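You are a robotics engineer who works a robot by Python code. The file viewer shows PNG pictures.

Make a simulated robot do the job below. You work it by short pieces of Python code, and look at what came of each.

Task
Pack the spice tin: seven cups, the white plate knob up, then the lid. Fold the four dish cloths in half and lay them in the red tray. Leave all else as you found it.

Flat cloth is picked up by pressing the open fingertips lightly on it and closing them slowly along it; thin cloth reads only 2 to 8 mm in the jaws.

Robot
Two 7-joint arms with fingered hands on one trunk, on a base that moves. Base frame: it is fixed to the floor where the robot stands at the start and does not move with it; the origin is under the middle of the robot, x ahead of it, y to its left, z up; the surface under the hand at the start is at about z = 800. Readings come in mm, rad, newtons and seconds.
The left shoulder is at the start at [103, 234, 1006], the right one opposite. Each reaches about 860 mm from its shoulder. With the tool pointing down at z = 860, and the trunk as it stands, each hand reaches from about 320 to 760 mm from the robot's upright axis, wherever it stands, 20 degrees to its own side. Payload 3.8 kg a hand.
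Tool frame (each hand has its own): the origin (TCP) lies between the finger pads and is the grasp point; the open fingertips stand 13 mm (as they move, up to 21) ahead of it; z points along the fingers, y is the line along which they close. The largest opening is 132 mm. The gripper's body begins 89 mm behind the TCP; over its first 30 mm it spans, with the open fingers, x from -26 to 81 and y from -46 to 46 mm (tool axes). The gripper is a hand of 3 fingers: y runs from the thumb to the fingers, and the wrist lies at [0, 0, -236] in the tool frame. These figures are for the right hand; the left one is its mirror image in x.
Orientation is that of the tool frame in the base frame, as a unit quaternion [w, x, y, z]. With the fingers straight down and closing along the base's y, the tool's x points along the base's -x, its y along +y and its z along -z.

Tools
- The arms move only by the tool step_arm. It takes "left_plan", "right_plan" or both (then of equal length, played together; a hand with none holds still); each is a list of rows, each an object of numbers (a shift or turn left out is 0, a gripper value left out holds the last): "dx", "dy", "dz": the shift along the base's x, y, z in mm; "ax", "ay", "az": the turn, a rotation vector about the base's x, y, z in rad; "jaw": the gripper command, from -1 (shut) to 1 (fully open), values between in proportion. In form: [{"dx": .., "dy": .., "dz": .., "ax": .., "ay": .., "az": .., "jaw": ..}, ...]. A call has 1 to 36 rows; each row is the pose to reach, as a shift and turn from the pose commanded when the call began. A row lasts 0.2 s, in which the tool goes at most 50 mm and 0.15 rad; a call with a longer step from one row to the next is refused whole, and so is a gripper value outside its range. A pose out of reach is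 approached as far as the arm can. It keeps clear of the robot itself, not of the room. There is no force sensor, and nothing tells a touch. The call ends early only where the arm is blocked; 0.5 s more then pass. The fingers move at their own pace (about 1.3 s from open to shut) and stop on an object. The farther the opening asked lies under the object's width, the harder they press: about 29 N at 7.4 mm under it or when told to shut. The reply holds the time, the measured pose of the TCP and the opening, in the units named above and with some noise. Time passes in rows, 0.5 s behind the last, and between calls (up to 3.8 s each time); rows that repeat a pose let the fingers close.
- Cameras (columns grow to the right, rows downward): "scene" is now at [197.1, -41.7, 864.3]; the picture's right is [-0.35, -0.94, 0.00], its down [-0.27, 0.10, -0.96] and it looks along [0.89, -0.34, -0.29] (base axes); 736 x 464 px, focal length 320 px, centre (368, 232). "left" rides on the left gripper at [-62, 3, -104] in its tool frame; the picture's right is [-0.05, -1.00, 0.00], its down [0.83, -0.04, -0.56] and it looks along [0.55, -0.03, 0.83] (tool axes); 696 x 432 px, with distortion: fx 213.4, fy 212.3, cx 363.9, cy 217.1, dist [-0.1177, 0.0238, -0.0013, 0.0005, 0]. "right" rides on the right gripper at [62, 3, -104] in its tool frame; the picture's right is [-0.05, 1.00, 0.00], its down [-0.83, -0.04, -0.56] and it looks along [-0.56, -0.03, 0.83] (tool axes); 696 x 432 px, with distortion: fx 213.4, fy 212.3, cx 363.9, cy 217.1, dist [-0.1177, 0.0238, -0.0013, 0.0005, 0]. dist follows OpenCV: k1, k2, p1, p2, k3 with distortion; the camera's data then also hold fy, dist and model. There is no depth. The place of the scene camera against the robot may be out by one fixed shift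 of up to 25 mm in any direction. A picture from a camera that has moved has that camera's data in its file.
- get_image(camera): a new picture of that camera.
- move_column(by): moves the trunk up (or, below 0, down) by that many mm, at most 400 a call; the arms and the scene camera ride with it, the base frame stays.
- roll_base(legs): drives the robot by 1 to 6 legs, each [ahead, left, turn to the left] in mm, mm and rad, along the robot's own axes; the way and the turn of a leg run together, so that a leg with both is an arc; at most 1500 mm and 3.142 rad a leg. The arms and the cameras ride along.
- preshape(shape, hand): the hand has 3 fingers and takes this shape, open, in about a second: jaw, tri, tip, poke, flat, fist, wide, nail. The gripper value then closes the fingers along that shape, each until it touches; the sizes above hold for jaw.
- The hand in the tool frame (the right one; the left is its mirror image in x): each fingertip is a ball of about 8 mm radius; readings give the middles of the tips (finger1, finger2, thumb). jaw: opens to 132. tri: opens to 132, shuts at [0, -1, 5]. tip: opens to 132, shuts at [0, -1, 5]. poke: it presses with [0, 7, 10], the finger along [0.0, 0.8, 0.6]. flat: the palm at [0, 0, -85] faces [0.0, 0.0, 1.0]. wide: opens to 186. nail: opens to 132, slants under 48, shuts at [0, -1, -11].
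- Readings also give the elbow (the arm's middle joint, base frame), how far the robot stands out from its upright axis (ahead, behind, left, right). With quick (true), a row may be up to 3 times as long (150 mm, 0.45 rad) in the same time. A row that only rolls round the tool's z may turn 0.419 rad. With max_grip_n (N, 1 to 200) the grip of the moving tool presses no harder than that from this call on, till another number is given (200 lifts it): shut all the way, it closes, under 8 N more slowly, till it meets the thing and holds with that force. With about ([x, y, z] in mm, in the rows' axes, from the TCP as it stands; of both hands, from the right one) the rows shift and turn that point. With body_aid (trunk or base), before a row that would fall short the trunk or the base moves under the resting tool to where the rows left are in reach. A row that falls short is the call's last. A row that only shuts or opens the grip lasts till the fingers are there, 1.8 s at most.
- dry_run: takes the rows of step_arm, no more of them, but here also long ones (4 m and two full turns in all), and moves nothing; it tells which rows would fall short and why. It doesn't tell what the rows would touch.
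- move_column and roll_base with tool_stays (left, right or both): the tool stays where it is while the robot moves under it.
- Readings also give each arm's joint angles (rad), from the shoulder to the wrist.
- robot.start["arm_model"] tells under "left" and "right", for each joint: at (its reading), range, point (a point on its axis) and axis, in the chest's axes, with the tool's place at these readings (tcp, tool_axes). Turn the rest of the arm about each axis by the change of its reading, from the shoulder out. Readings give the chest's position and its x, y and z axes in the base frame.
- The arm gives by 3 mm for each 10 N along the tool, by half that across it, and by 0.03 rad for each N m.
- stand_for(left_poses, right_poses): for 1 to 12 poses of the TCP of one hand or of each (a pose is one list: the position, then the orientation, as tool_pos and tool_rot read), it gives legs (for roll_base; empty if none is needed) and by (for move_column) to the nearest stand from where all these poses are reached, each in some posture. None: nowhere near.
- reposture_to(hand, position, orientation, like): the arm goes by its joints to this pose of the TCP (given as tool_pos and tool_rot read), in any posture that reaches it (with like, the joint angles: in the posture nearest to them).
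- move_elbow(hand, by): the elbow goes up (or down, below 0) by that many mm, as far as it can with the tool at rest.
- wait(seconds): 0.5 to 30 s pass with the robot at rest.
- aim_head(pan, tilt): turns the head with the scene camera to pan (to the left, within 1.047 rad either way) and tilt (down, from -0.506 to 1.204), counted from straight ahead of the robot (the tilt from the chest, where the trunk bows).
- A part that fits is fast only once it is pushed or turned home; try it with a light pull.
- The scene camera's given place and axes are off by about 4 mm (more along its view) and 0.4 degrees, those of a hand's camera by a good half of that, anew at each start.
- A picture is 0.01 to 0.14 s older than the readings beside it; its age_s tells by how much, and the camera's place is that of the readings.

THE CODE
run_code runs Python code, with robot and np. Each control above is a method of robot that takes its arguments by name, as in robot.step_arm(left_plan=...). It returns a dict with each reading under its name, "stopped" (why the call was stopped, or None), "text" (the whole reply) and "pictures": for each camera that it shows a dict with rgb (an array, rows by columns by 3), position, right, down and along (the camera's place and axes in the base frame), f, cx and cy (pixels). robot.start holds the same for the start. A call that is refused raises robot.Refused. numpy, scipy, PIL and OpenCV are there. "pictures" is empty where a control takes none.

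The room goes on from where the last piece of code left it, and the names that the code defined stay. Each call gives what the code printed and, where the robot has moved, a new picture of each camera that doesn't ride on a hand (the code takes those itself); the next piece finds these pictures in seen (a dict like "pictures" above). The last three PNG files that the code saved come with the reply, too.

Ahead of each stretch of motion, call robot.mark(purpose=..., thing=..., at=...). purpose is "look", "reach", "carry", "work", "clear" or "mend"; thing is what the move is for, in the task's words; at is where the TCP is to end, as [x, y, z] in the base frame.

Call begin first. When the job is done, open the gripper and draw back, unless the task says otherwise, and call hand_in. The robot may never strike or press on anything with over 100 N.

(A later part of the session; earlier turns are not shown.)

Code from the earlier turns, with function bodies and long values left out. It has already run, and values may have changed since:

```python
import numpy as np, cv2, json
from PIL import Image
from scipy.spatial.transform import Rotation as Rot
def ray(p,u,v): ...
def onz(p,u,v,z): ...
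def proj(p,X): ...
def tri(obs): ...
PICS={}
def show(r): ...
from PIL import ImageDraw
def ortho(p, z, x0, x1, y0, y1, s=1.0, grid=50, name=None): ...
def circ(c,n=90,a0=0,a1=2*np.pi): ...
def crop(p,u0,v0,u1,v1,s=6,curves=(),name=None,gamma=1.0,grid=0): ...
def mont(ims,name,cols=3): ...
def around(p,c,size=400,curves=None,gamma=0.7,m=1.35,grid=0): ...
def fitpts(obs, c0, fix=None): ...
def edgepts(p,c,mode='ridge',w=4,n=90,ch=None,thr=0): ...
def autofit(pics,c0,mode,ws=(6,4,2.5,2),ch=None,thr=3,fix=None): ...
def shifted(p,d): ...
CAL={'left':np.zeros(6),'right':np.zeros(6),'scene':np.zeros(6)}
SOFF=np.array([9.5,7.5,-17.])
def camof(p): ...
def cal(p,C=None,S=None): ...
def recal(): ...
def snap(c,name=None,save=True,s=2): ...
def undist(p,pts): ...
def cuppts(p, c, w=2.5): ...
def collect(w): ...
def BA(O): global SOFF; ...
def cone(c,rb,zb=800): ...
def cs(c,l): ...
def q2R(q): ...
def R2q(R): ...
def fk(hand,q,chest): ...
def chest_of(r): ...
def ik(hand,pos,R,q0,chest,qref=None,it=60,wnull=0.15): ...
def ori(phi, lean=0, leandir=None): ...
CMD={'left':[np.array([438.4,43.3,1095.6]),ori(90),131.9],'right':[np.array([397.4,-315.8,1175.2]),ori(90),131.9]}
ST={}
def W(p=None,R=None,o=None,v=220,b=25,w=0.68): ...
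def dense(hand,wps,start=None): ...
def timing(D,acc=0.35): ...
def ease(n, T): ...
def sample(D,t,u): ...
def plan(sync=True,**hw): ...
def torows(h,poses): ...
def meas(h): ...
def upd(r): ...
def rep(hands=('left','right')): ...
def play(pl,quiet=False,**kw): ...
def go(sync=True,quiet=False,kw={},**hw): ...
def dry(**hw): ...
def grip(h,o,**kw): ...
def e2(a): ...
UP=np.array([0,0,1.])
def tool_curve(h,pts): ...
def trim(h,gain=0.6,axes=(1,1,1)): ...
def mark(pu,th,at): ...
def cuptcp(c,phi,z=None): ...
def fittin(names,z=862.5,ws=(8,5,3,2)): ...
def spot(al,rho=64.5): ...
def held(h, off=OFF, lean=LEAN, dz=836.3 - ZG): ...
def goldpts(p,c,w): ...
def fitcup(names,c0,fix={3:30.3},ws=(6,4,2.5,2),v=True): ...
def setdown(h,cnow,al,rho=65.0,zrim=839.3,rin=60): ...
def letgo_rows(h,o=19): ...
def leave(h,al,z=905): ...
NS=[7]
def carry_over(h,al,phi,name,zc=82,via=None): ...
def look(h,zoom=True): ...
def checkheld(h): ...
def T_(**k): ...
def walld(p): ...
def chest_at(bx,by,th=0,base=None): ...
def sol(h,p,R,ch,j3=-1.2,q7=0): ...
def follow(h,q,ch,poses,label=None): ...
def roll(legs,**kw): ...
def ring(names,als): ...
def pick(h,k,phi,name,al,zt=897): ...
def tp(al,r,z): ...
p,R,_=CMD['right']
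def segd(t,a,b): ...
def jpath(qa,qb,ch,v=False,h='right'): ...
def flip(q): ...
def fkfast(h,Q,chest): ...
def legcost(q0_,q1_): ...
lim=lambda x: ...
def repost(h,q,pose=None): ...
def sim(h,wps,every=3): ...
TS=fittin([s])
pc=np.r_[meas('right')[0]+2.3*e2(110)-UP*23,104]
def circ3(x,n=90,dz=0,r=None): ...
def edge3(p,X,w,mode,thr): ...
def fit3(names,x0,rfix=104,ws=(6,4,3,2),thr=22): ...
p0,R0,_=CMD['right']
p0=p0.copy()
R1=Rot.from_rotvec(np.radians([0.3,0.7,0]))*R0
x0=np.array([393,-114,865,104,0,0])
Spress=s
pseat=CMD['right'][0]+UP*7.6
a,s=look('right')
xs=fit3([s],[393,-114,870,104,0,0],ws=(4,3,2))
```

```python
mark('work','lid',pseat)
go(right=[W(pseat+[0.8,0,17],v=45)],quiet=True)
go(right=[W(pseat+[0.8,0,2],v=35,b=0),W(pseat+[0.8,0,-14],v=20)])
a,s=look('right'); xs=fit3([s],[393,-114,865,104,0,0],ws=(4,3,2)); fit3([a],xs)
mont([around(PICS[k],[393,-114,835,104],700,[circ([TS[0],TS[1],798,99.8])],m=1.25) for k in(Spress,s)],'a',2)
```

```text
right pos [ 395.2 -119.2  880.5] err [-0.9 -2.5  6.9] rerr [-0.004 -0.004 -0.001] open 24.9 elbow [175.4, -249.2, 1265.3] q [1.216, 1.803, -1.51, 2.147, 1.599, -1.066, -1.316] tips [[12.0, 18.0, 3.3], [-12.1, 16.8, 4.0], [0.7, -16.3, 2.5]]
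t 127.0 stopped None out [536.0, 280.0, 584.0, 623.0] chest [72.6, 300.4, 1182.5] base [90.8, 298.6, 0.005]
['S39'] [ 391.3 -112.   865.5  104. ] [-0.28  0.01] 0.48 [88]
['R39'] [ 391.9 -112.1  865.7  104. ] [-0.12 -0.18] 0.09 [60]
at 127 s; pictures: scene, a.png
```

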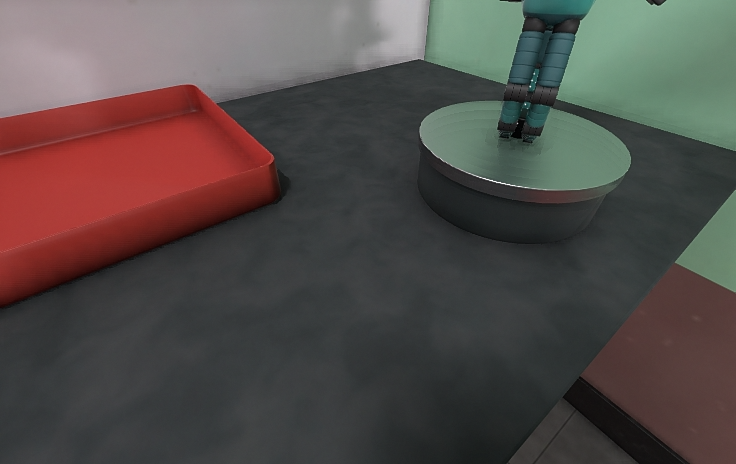

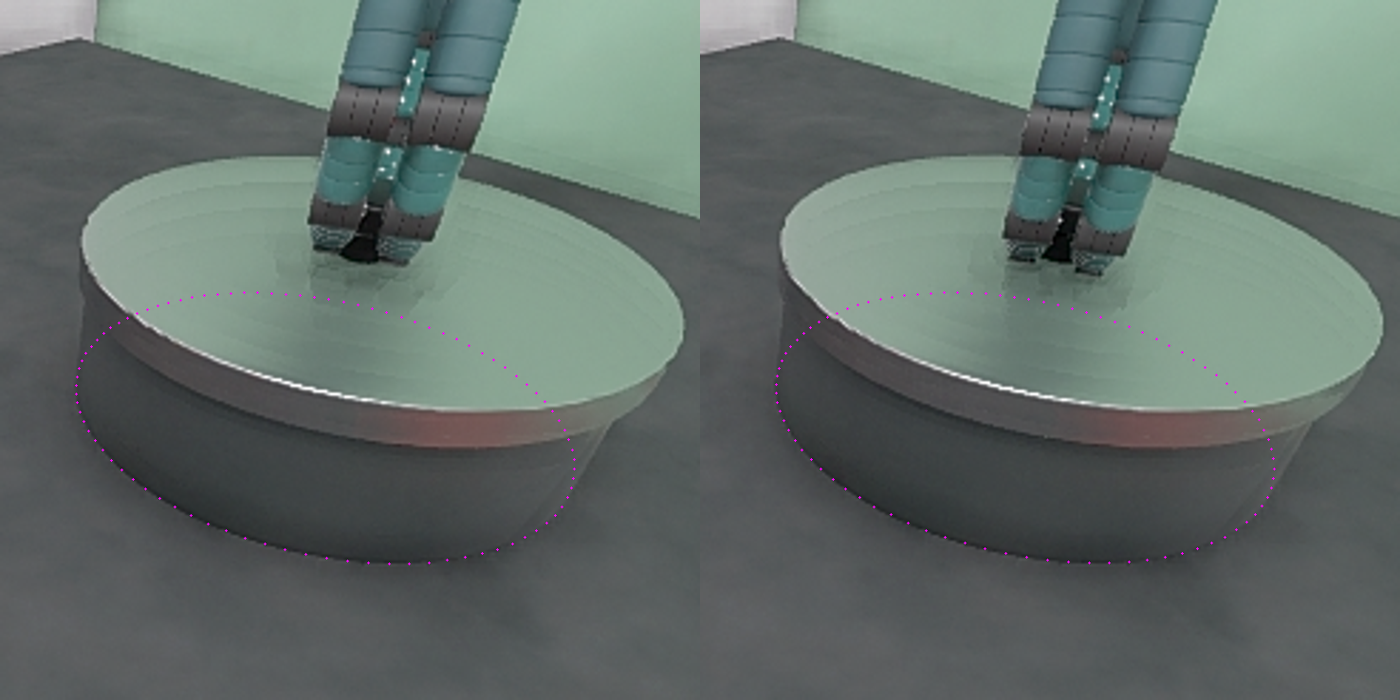

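```python
p0=CMD['right'][0].copy()
go(right=[W(p0-UP*8,v=20)])
a,s=look('right'); xs=fit3([s],[393,-114,865,104,0,0],ws=(4,3,2))
mark('clear','lid',[470,60,960])
R=CMD['right'][1]; pc=p0+UP*8.5
play({'right':[(p0,R,0),(pc,R,20),(pc,R,40),(pc+UP*1,R,56),(pc+UP*3,R,58)]},quiet=True)
go(right=[W(pc+UP*55,v=150,b=25),W([500,130,960],ori(90),50,v=220)])
a,s=look('right'); xs=fit3([s],[393,-114,865,104,0,0],ws=(4,3,2))
around(PICS[s],[393,-114,845,104],900,[],m=1.25).save('a.png')
```

```text
!! clock: 127.7
left_tool_pos: [548.7, 681.7, 967.8]
left_tool_rot: [0.001, -0.26, 0.966, 0.002]
left_opening: 42.9
left_shape: jaw
left_fingertips: [[-11.6, 29.9, 5.3], [12.0, 30.1, 5.0], [-0.3, -30.9, 3.9]]
left_joint angles: [1.297, 1.415, -1.145, 1.684, -1.485, 1.503, -0.48]
left_elbow: [282.1, 814.2, 1220.3]
right_tool_pos: [395.2, -119.2, 880.2]
right_tool_rot: [-0.006, -0.172, 0.985, 0.011]
right_opening: 25.6
right_shape: jaw
right_fingertips: [[12.0, 18.0, 3.3], [-11.5, 17.8, 2.5], [-0.7, -15.9, 0.9]]
right_joint angles: [1.211, 1.801, -1.51, 2.143, 1.593, -1.059, -1.316]
right_elbow: [171.0, -250.5, 1262.7]
right joints allow a turn about the tool's z of: [4.189, -1.571]
trunk travel left (down, up): [-480.0, 2.0]
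robot x, y, heading: [90.7, 298.6, 0.005]
stands out: [535.0, 280.0, 585.0, 622.0]
chest position: [71.8, 300.3, 1182.4]
chest axes: [[0.9925, -0.0003, -0.1222], [0.0001, 1.0, -0.0014], [0.1222, 0.0014, 0.9925]]
head pan, tilt: [-0.798, 0.723]
Traceback (most recent call last):
  File "code61", line 3, in <module>
    go(right=[W(p0-UP*8,v=20)])
    ~~^^^^^^^^^^^^^^^^^^^^^^^^^
  File "code12", line 63, in go
    def go(sync=True,quiet=False,kw={},**hw): return play(plan(sync,**hw),quiet,**kw)
                                                     ~~~~^^^^^^^^^^^^^^^^^^^^^^^^^^^^
  File "code12", line 60, in play
    print('!!',r['text']); raise RuntimeError('stopped')
                           ^^^^^^^^^^^^^^^^^^^^^^^^^^^^^
RuntimeError: stopped
at 128 s; pictures: scene
```

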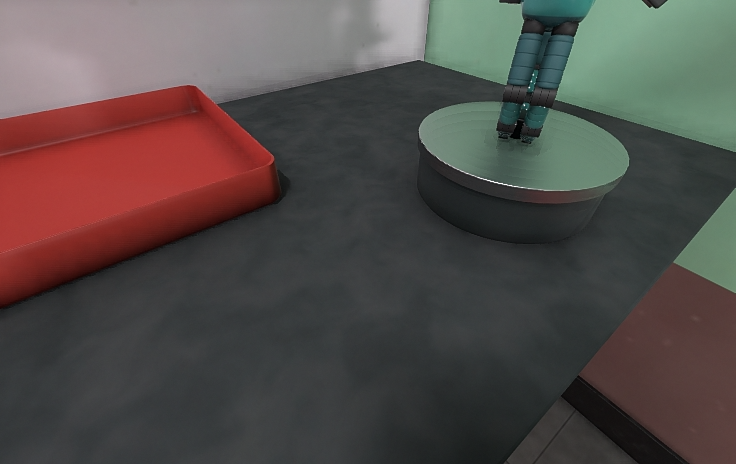

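```python
print(ST['stopped'])
a,s=look('right'); xs=fit3([s],[393,-114,865,104,0,0],ws=(4,3,2))
mark('clear','lid',[500,130,960])
R=CMD['right'][1]; pc=p0+UP*7.5
play({'right':[(p0,R,0),(pc,R,24),(pc,R,42),(pc+UP*1,R,56),(pc+UP*3,R,58)]})
assert ST['right_opening']>48
go(right=[W(pc+UP*60,v=150,b=25),W([500,130,960],ori(90),50,v=220)])
a,s=look('right'); xs=fit3([s],[393,-114,865,104,0,0],ws=(4,3,2))
around(PICS[s],[393,-114,845,104],900,[],m=1.25).save('a.png')
```

```text
None
['S40'] [ 391.4 -111.6  865.5  104. ] [-0.2   0.04] 0.39 [88]
right pos [ 394.7 -116.9  884.4] err [-1.4 -0.2  0.3] rerr [-0.004  0.004  0.001] open 66.3 elbow [172.1, -249.7, 1265.0] q [1.216, 1.808, -1.499, 2.15, 1.611, -1.077, -1.323] tips [[12.1, 36.7, 3.9], [-11.8, 36.0, 4.4], [-0.8, -47.6, 4.0]]
t 130.0 stopped None out [537.0, 280.0, 584.0, 624.0] chest [73.7, 298.6, 1183.7] base [90.8, 298.6, 0.005]
right pos [498.6 127.4 959.4] err [-1.4 -2.6 -0.6] rerr [ 0.    -0.    -0.002] open 49.1 elbow [371.9, -137.7, 1242.3] q [1.613, 1.107, -1.415, 1.991, 1.663, -1.401, -0.358] tips [[12.0, 32.8, 5.0], [-12.4, 32.4, 5.8], [0.1, -34.1, 4.8]]
t 132.4 stopped None out [537.0, 280.0, 584.0, 505.0] chest [74.0, 298.5, 1183.4] base [90.8, 298.6, 0.005]
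['S41'] [ 391.7 -111.   865.7  104. ] [-0.15  0.04] 0.14 [90]
at 132 s; pictures: scene, a.png
```

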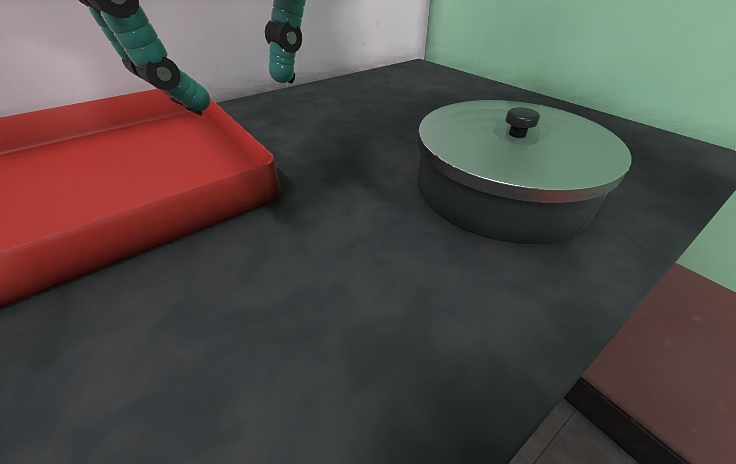

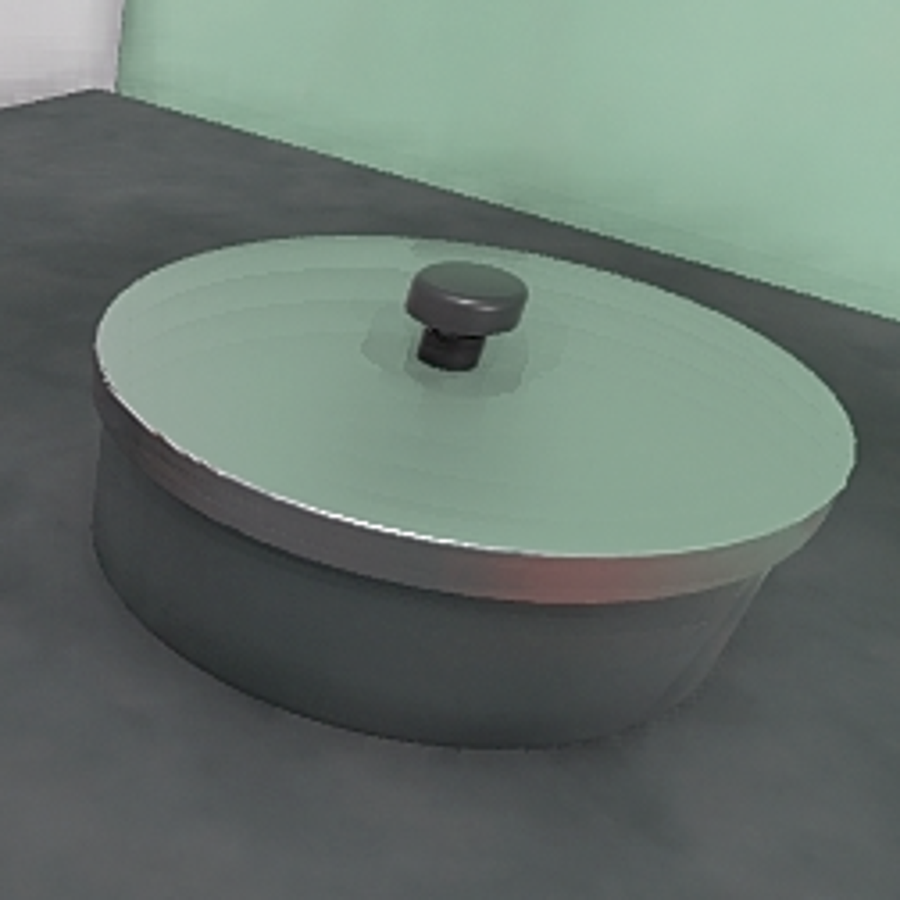

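```python
mark('look','dish cloths and red tray',CMD['left'][0])
r=robot.aim_head(pan=0.35,tilt=0.62); upd(r)
TH=np.radians(-8.8); EU=np.array([np.cos(TH),np.sin(TH),0]); EV=np.array([-np.sin(TH),np.cos(TH),0]); ZT=798.5
def uvw(u,v,z=ZT): return u*EU+v*EV+z*UP
def touv(p): p=np.array(p,float); return np.array([p[...,:2]@EU[:2],p[...,:2]@EV[:2]]).T
def orthoT(p,z,u0,u1,v0,v1,s=1.0,grid=50,name=None,pts=(),gamma=1):
    us=np.arange(u1,u0,-1/s); vs=np.arange(v1,v0,-1/s); Ug,Vg=np.meshgrid(us,vs,indexing='ij')
    Pw=Ug.reshape(-1,1)*EU+Vg.reshape(-1,1)*EV+z*UP; uv=proj(p,Pw)
    d=Pw-np.array(p['position']); uv[(d@np.array(p['along']))/np.linalg.norm(d,axis=1)<0.33]=-1e4
    uv=uv.reshape(*Ug.shape,2).astype(np.float32); im=cv2.remap(np.ascontiguousarray(p['rgb']),uv[...,0],uv[...,1],cv2.INTER_CUBIC)
    if gamma!=1: im=(255*(im/255.)**gamma).astype(np.uint8)
    I=Image.fromarray(im); D=ImageDraw.Draw(I,'RGBA')
    if grid:
        for x in np.arange(np.ceil(u0/grid)*grid,u1,grid): D.line([(0,(u1-x)*s),(I.width,(u1-x)*s)],fill=(0,255,255,60)); D.text((2,(u1-x)*s),'%d'%x,fill=(0,255,255,255))
        for y in np.arange(np.ceil(v0/grid)*grid,v1,grid): D.line([((v1-y)*s,0),((v1-y)*s,I.height)],fill=(0,255,255,60)); D.text(((v1-y)*s+2,2),'%d'%y,fill=(0,255,255,255))
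    for u,v in pts: D.ellipse([(v1-v)*s-3,(u1-u)*s-3,(v1-v)*s+3,(u1-u)*s+3],outline=(255,0,255,255))
    if name: I.save(name+'.png')
    return I
NS[0]+=1; n=NS[0]
for c in('left','right','scene'): snap(c,c[0].upper()+str(n),False)
mont([Image.fromarray(PICS[k+str(n)]['rgb']) for k in 'LR'],'a',2)
orthoT(PICS['S%d'%n],ZT,200,950,50,1250,1.2,name='b'); orthoT(PICS['L%d'%n],ZT,200,950,50,1250,1.2,name='c'); print(n)
```

```text
42
at 134 s; pictures: scene, a.png, b.png, c.png
```

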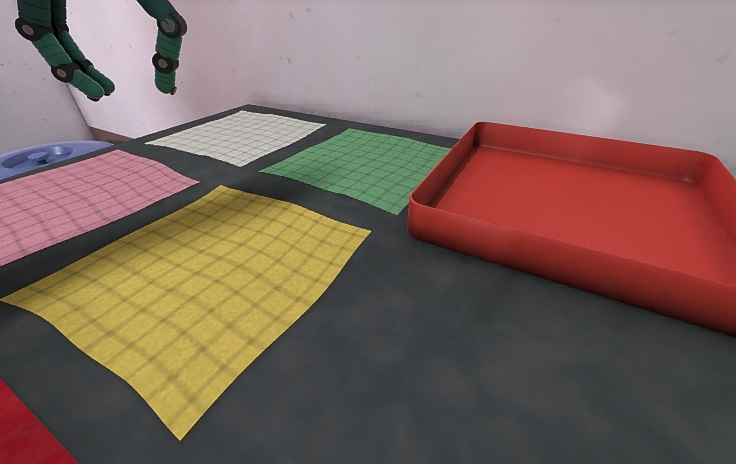

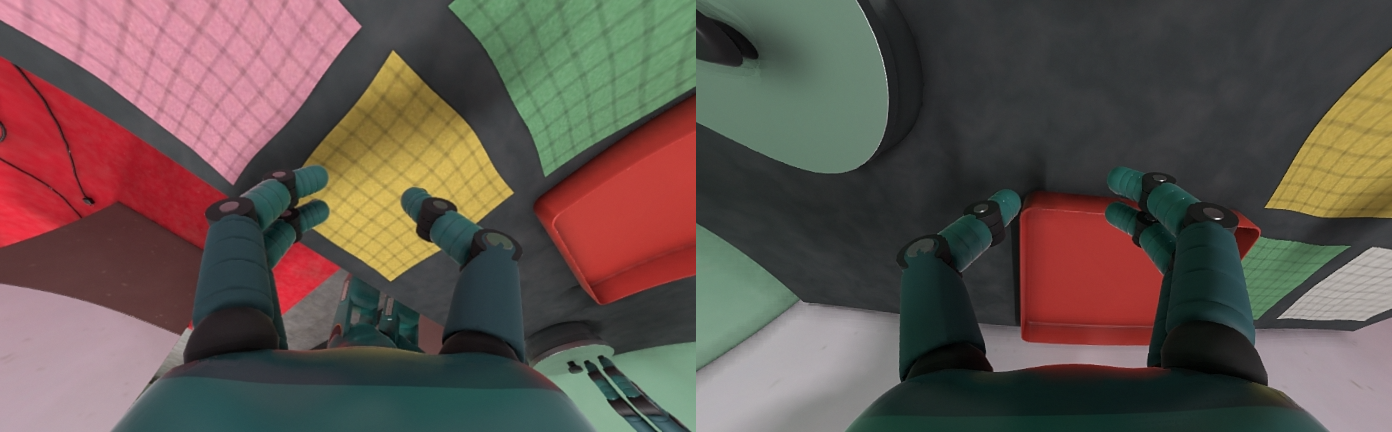

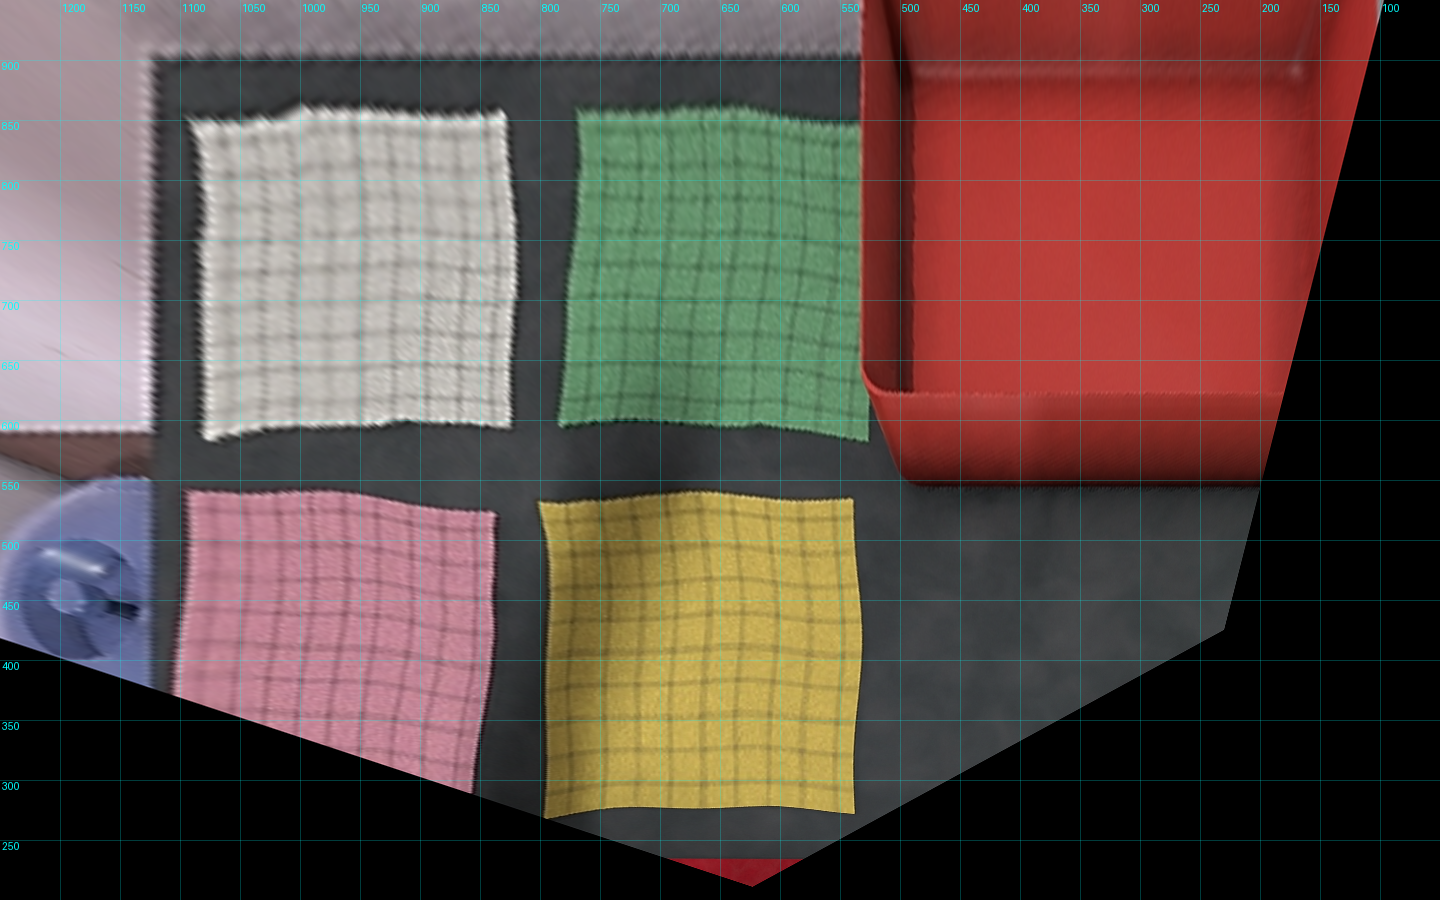

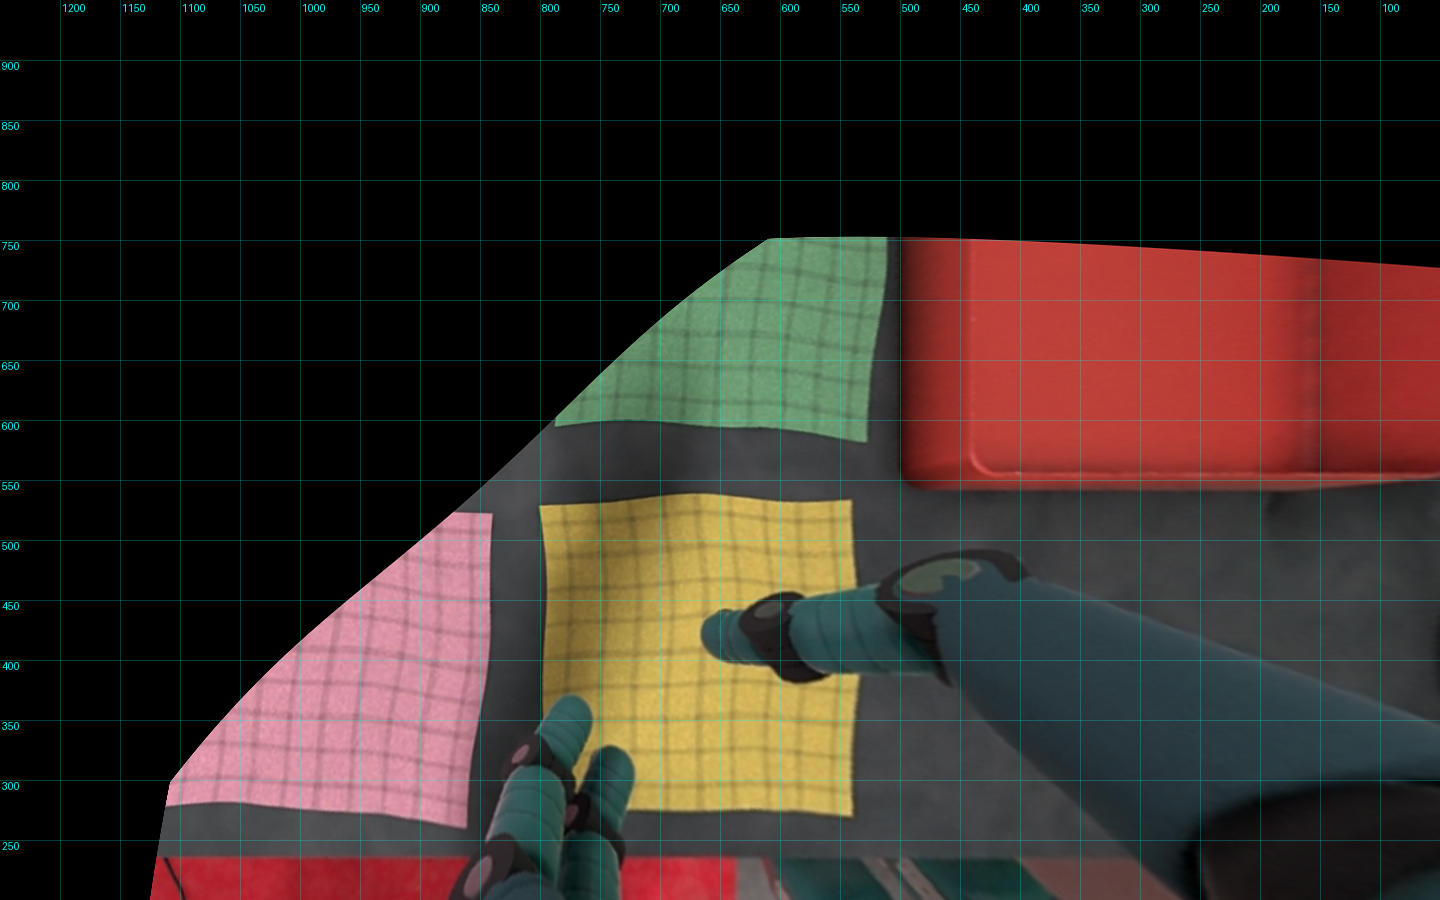

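```python
mont([orthoT(PICS[k],0,-1300,900,-200,2200,0.3,grid=200) for k in('L42','L9','S2','R32')],'a',2)
print('leg foot',touv(onz(PICS['S2'],235,323,0)),touv(onz(PICS['S2'],242,319,0)))
mont([crop(PICS['S42'],390,100,736,350,4,grid=20)],'b',1); mont([crop(PICS['R42'],300,170,600,360,4,grid=20)],'c',1)
```

```text
leg foot [ 272.9935 1077.4005] [ 301.8309 1079.3998]
at 134 s; pictures: a.png, b.png, c.png
```

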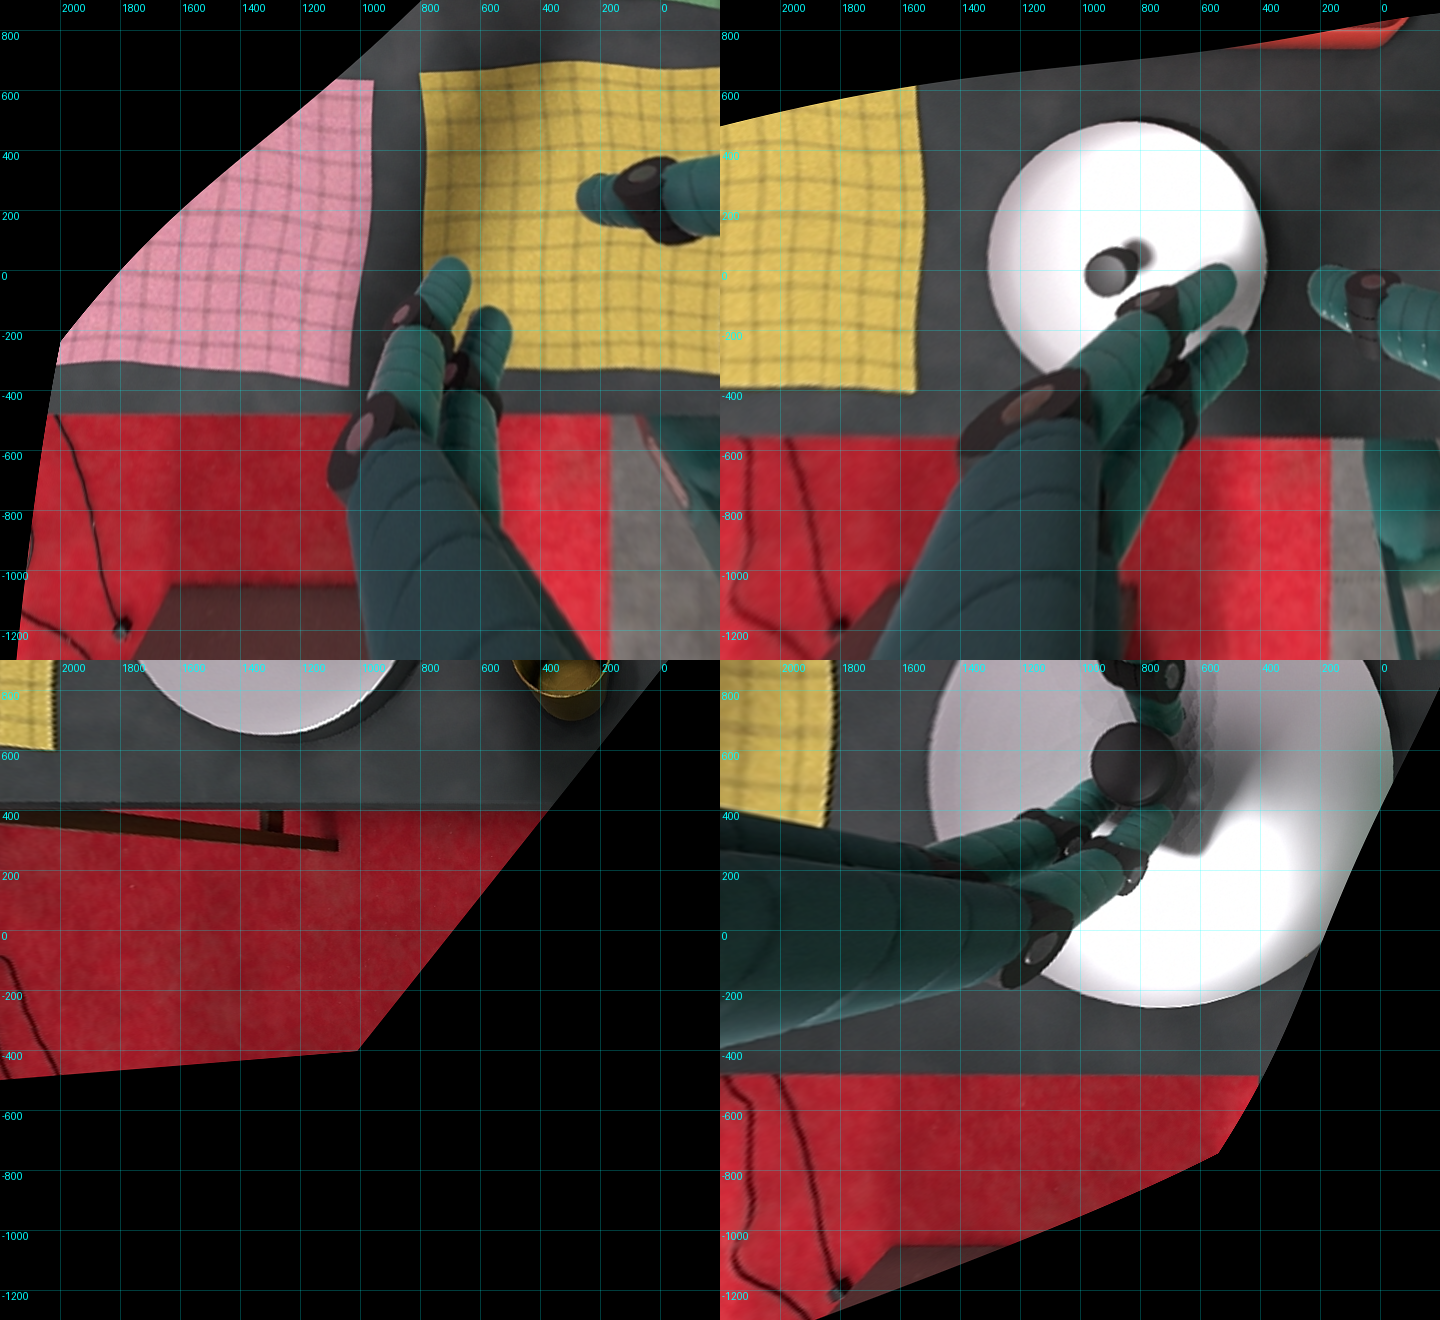

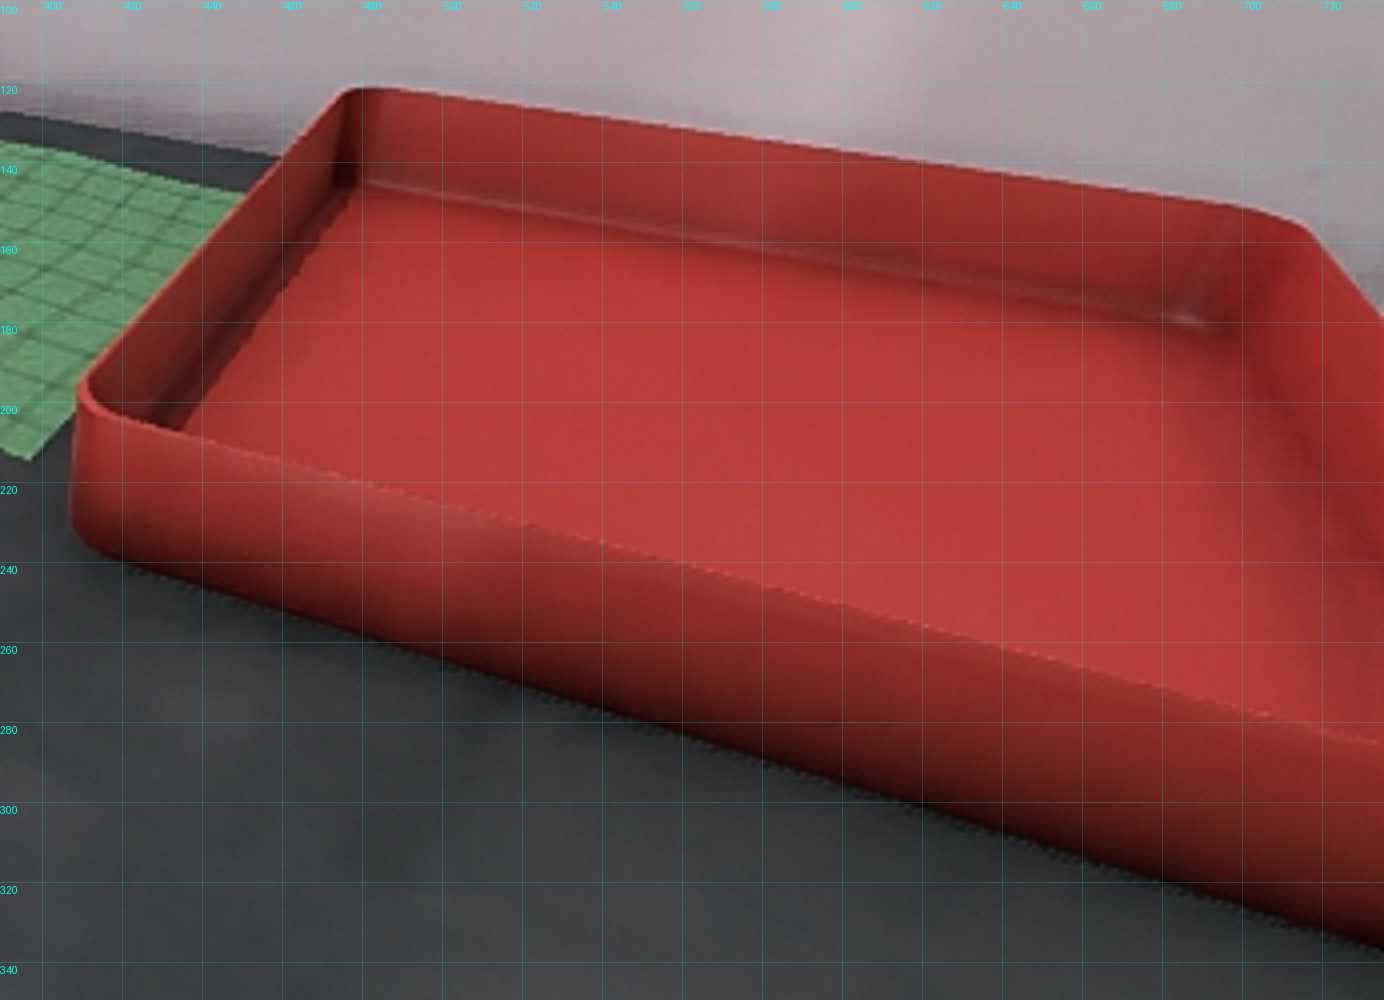

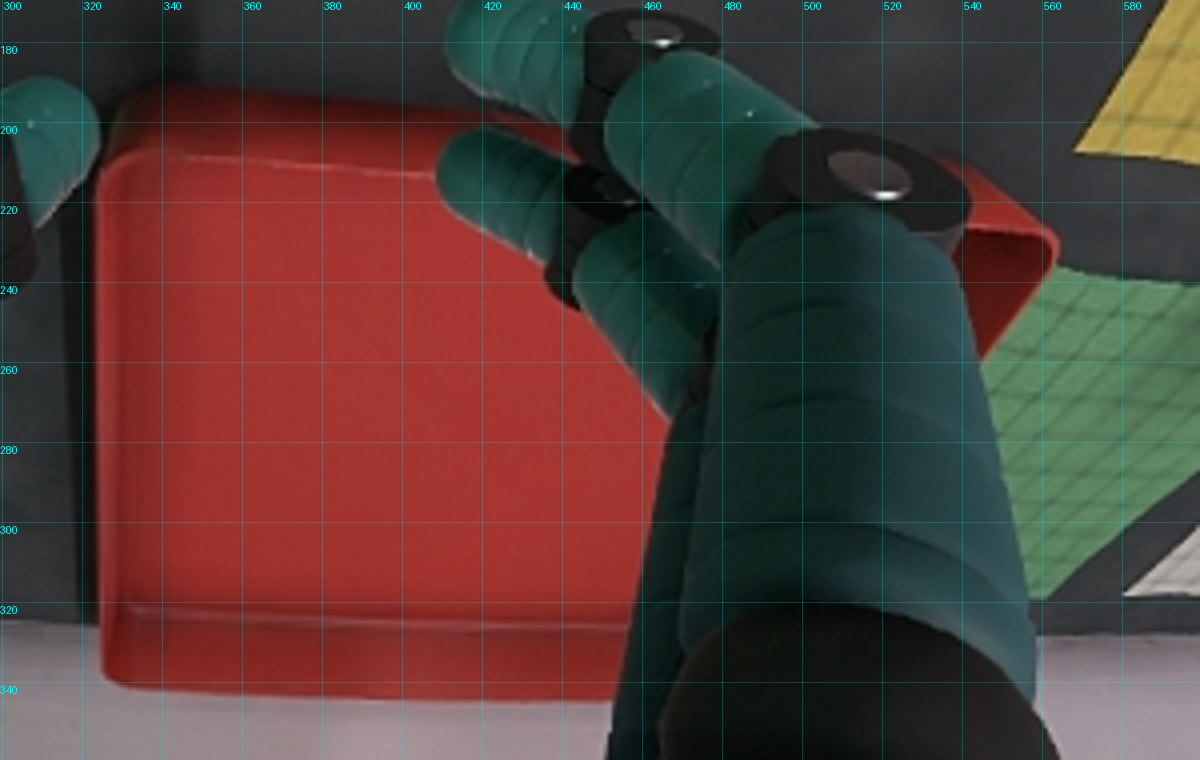

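```python
print('tray rim',[touv(onz(PICS['S42'],u,v,849)).round() for u,v in[(440,210),(700,277),(500,122.3),(690,149.5),(440,159),(730,171)]])
print('tray rim R',[touv(onz(PICS['R42'],u,v,849)).round() for u,v in[(350,208.5),(323.5,260),(400,344.5),(555,243)]])
def legto(u,v,th=0):
    b=np.array(ST['robot x, y, heading']); tgt=uvw(u,v)[:2]; dth=TH+th-b[2]
    d=Rot.from_rotvec([0,0,-(b[2]+dth/2)]).apply(np.r_[tgt-b[:2],0])[:2]/np.sinc(dth/2/np.pi)
    return [float(d[0]),float(d[1]),float(dth)]
def baseuv(): b=ST['robot x, y, heading']; return np.r_[touv(np.array(b[:2])),np.degrees(b[2]-TH)].round(1)
mark('reach','yellow dish cloth',uvw(403,668,815))
leg=legto(25,668); print(leg); roll([leg]); print(baseuv())
def column(by):
    r=robot.move_column(by=by); upd(r)
    for h in CMD:
        p,R=meas(h); CMD[h][0]=p.copy()
    rep(); print(ST['chest axes'])
    if r['stopped']: print(r['text'])
column(-75)
```

```text
tray rim [array([539., 460.]), array([540., 248.]), array([878., 461.]), array([875., 192.]), array([668., 503.]), array([806., 164.])]
tray rim R [array([542., 194.]), array([630., 163.]), array([876., 324.]), array([570., 493.])]
[9.458991193542033, 359.78163326854536, -0.15858897417550102]
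left pos [639.8 960.1 967.9] err [ 0.   0.  -0.2] rerr [ 0.005 -0.003 -0.   ] open 42.9 elbow [394.3, 1135.5, 1219.3] q [1.3, 1.421, -1.141, 1.688, -1.484, 1.503, -0.478] tips [[-11.6, 29.9, 5.3], [12.0, 30.1, 5.0], [-0.3, -30.9, 3.9]]
right pos [504.1 423.4 957.5] err [ 0.   0.  -1.2] rerr [ 0.002  0.004 -0.   ] open 50.8 elbow [332.2, 181.2, 1239.4] q [1.611, 1.108, -1.415, 1.988, 1.665, -1.401, -0.361] tips [[12.0, 32.8, 5.0], [-12.4, 32.4, 5.8], [-0.3, -34.5, 4.2]]
t 137.9 stopped None out [537.0, 280.0, 584.0, 506.0] chest [111.5, 657.5, 1182.5] base [126.9, 658.0, -0.152]
[ 24.7 669.7   0.1]
left pos [639.5 962.7 894.7] err [0. 0. 0.] rerr [ 0.011 -0.004  0.002] open 42.9 elbow [412.6, 1154.7, 1115.4] q [1.161, 1.567, -0.653, 1.892, -1.518, 1.611, -0.396] tips [[-11.6, 29.9, 5.3], [12.0, 30.1, 5.0], [-0.3, -30.9, 3.9]]
right pos [504.9 424.7 883.4] err [0. 0. 0.] rerr [ 0.004  0.004 -0.   ] open 50.8 elbow [370.2, 158.5, 1077.9] q [1.499, 1.147, -0.911, 2.183, 1.557, -1.712, -0.218] tips [[12.0, 32.8, 5.0], [-12.4, 32.4, 5.8], [-0.3, -34.5, 4.2]]
t 139.4 stopped None out [537.0, 280.0, 602.0, 521.0] chest [159.3, 651.0, 1106.2] base [126.9, 658.3, -0.152]
[[0.9083, -0.1419, -0.3935], [0.1543, 0.988, 0.0001], [0.3888, -0.0608, 0.9193]]
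at 139 s; pictures: scene
```

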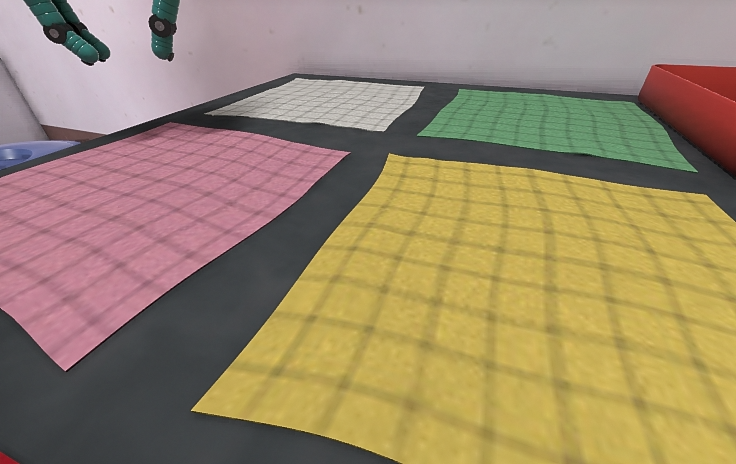

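```python
def cal(p,C=None,S=None):
    C=CAL if C is None else C; S=SOFF if S is None else S
    c=C[p['cam']]; M=np.stack([p['right'],p['down'],p['along']],1)
    U_,_,Vt=np.linalg.svd(M); M=U_@Vt; M2=M@Rot.from_rotvec(c[3:]).as_matrix()
    q=dict(p); q['position']=np.array(p['position'])+M@c[:3]+(Rot.from_rotvec([0,0,ST['robot x, y, heading'][2]]).apply(S) if p['cam']=='scene' else 0)
    q['right'],q['down'],q['along']=M2[:,0],M2[:,1],M2[:,2]; return q
def lookall():
    NS[0]+=1; n=NS[0]
    for c in('left','right','scene'): snap(c,c[0].upper()+str(n),False)
    return ['L%d'%n,'R%d'%n,'S%d'%n]
PHI=180-8.8
GL=uvw(402,768,845); GR=uvw(405,562,845)
mark('reach','yellow dish cloth',uvw(403,665,815))
r=robot.aim_head(pan=0.0,tilt=0.62); upd(r)
wl=[W(GL+UP*25,ori(PHI,0.6),50,b=12),W(GL,v=120)]; wr=[W(GR+UP*25,ori(PHI,0.6),50,b=12),W(GR,v=120)]
dry(left=wl,right=wr); go(left=wl,right=wr)
L,R_,S=lookall(); print(PICS[S]['position'],touv(PICS[S]['position']))
mont([orthoT(PICS[k],ZT+1,230,590,490,850,1.6) for k in(L,R_,S,'L42')],'a',2); mont([Image.fromarray(PICS[k]['rgb']) for k in(L,R_)],'b',2)
```

```text
14 rows: every row is in reach
left pos [515.1 697.2 843.9] err [ 0.3 -0.3 -1.1] rerr [ 0.002  0.004 -0.001] open 48.7 elbow [536.5, 991.1, 1042.5] q [1.515, 0.915, -1.037, 2.199, -1.707, 1.712, 1.574] tips [[-11.3, 31.2, 5.6], [11.8, 31.7, 5.0], [0.3, -33.2, 4.3]]
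right pos [485.8 493.1 844.6] err [-0.4 -0.3 -0.4] rerr [-0.001  0.001 -0.002] open 50.8 elbow [409.3, 202.9, 1046.4] q [1.518, 0.939, -1.038, 2.206, 1.442, -1.703, -1.581] tips [[12.0, 32.8, 5.0], [-12.4, 32.4, 5.8], [-0.3, -34.5, 4.2]]
t 143.9 stopped None out [450.0, 280.0, 460.0, 467.0] chest [158.3, 650.5, 1106.8] base [127.0, 658.3, -0.152]
[343.2252 631.1392 924.1299] [242.6296 676.2183]
at 144 s; pictures: scene, a.png, b.png
```

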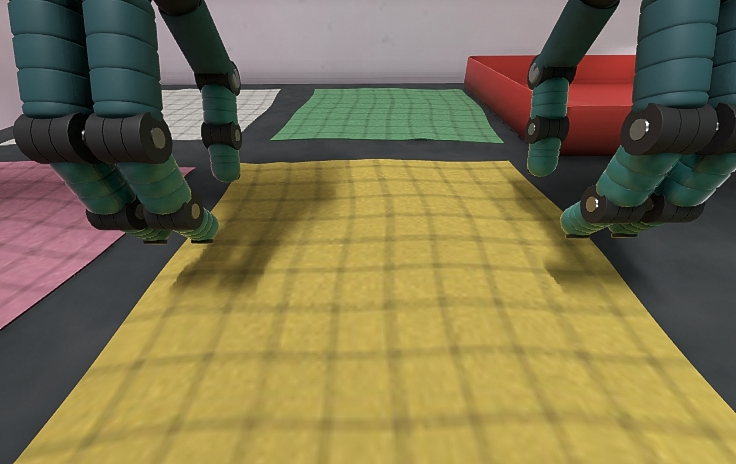

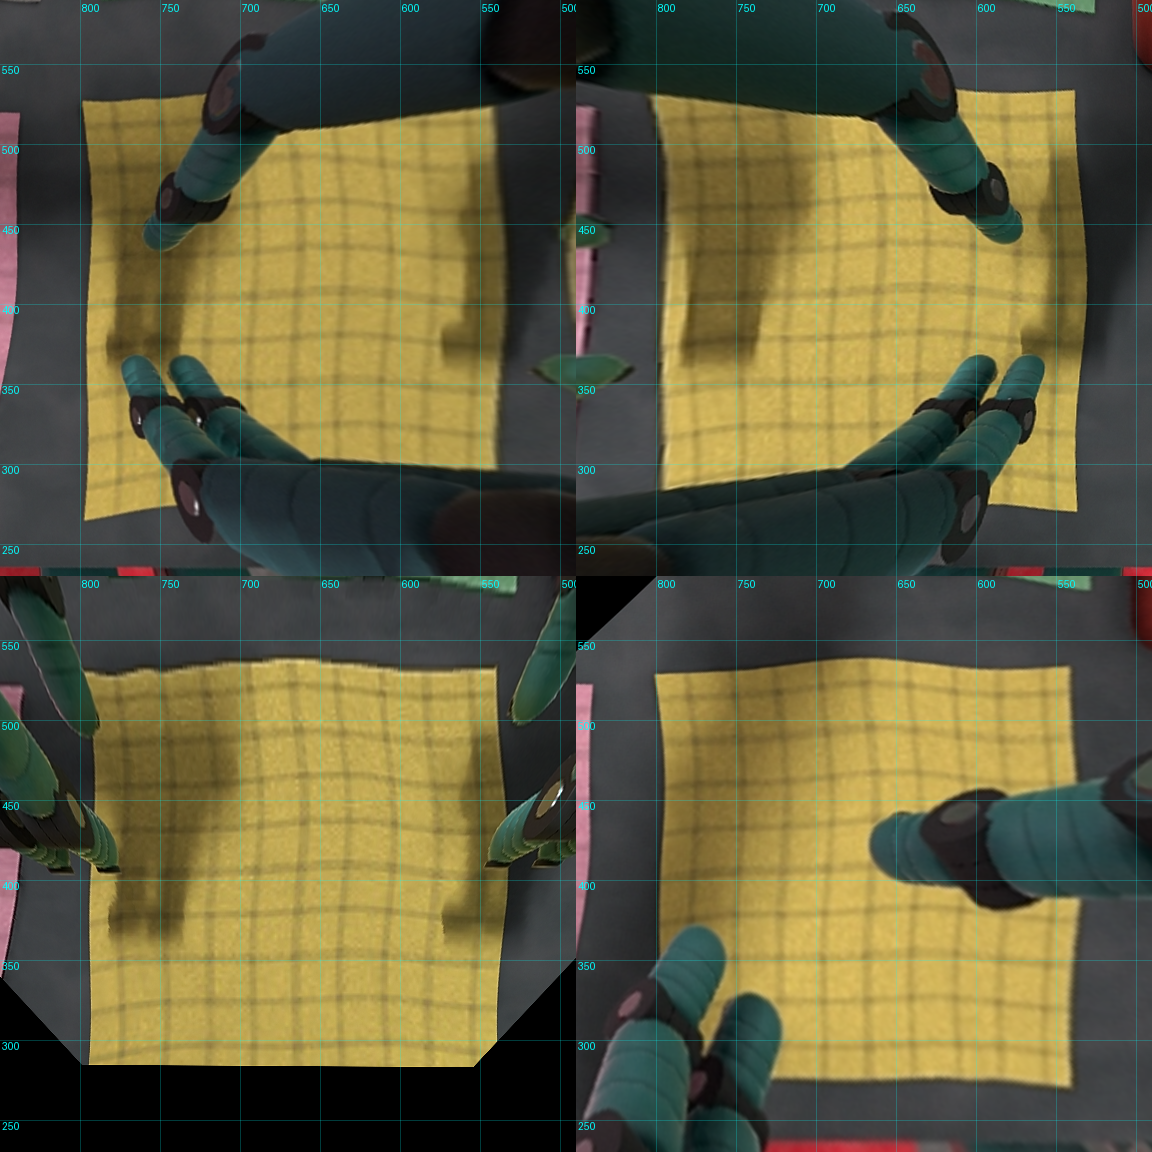

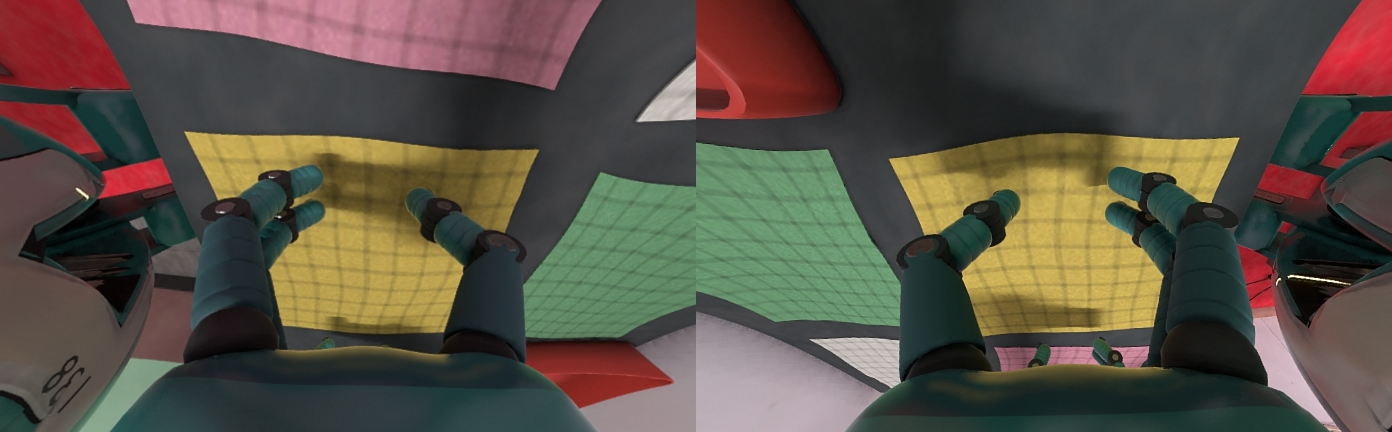

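```python
trim('left',.5);trim('right',.5)
GL=uvw(398.5,767,812.5); GR=uvw(402,563,812.5)
go(left=[W(GL+UP*9,v=90,b=0),W(GL,v=30)],right=[W(GR+UP*9,v=90,b=0),W(GR,v=30)])
L,R_,S=lookall(); mont([crop(PICS[k],230,110,510,290,3) for k in(L,R_)],'a',2); crop(PICS[S],100,160,640,320,3,name='b');
```

```text
left pos [509.9 696.8 814.1] err [-1.2 -0.2  1.6] rerr [-0.001  0.004 -0.002] open 49.7 elbow [531.2, 991.7, 1028.8] q [1.463, 0.897, -1.08, 2.194, -1.787, 1.679, 1.567] tips [[-12.3, 32.9, 5.1], [12.3, 33.3, 5.1], [-0.3, -32.8, 4.0]]
right pos [483.1 495.7 814.7] err [-0.3  0.8  2.2] rerr [ 0.002  0.001 -0.002] open 50.7 elbow [406.5, 208.0, 1033.5] q [1.464, 0.918, -1.086, 2.194, 1.358, -1.663, -1.588] tips [[12.0, 32.8, 5.0], [-12.4, 32.3, 5.1], [-0.3, -34.5, 4.2]]
t 145.0 stopped None out [447.0, 280.0, 459.0, 464.0] chest [157.0, 650.7, 1107.5] base [127.0, 658.3, -0.152]
at 145 s; pictures: scene, a.png, b.png
```

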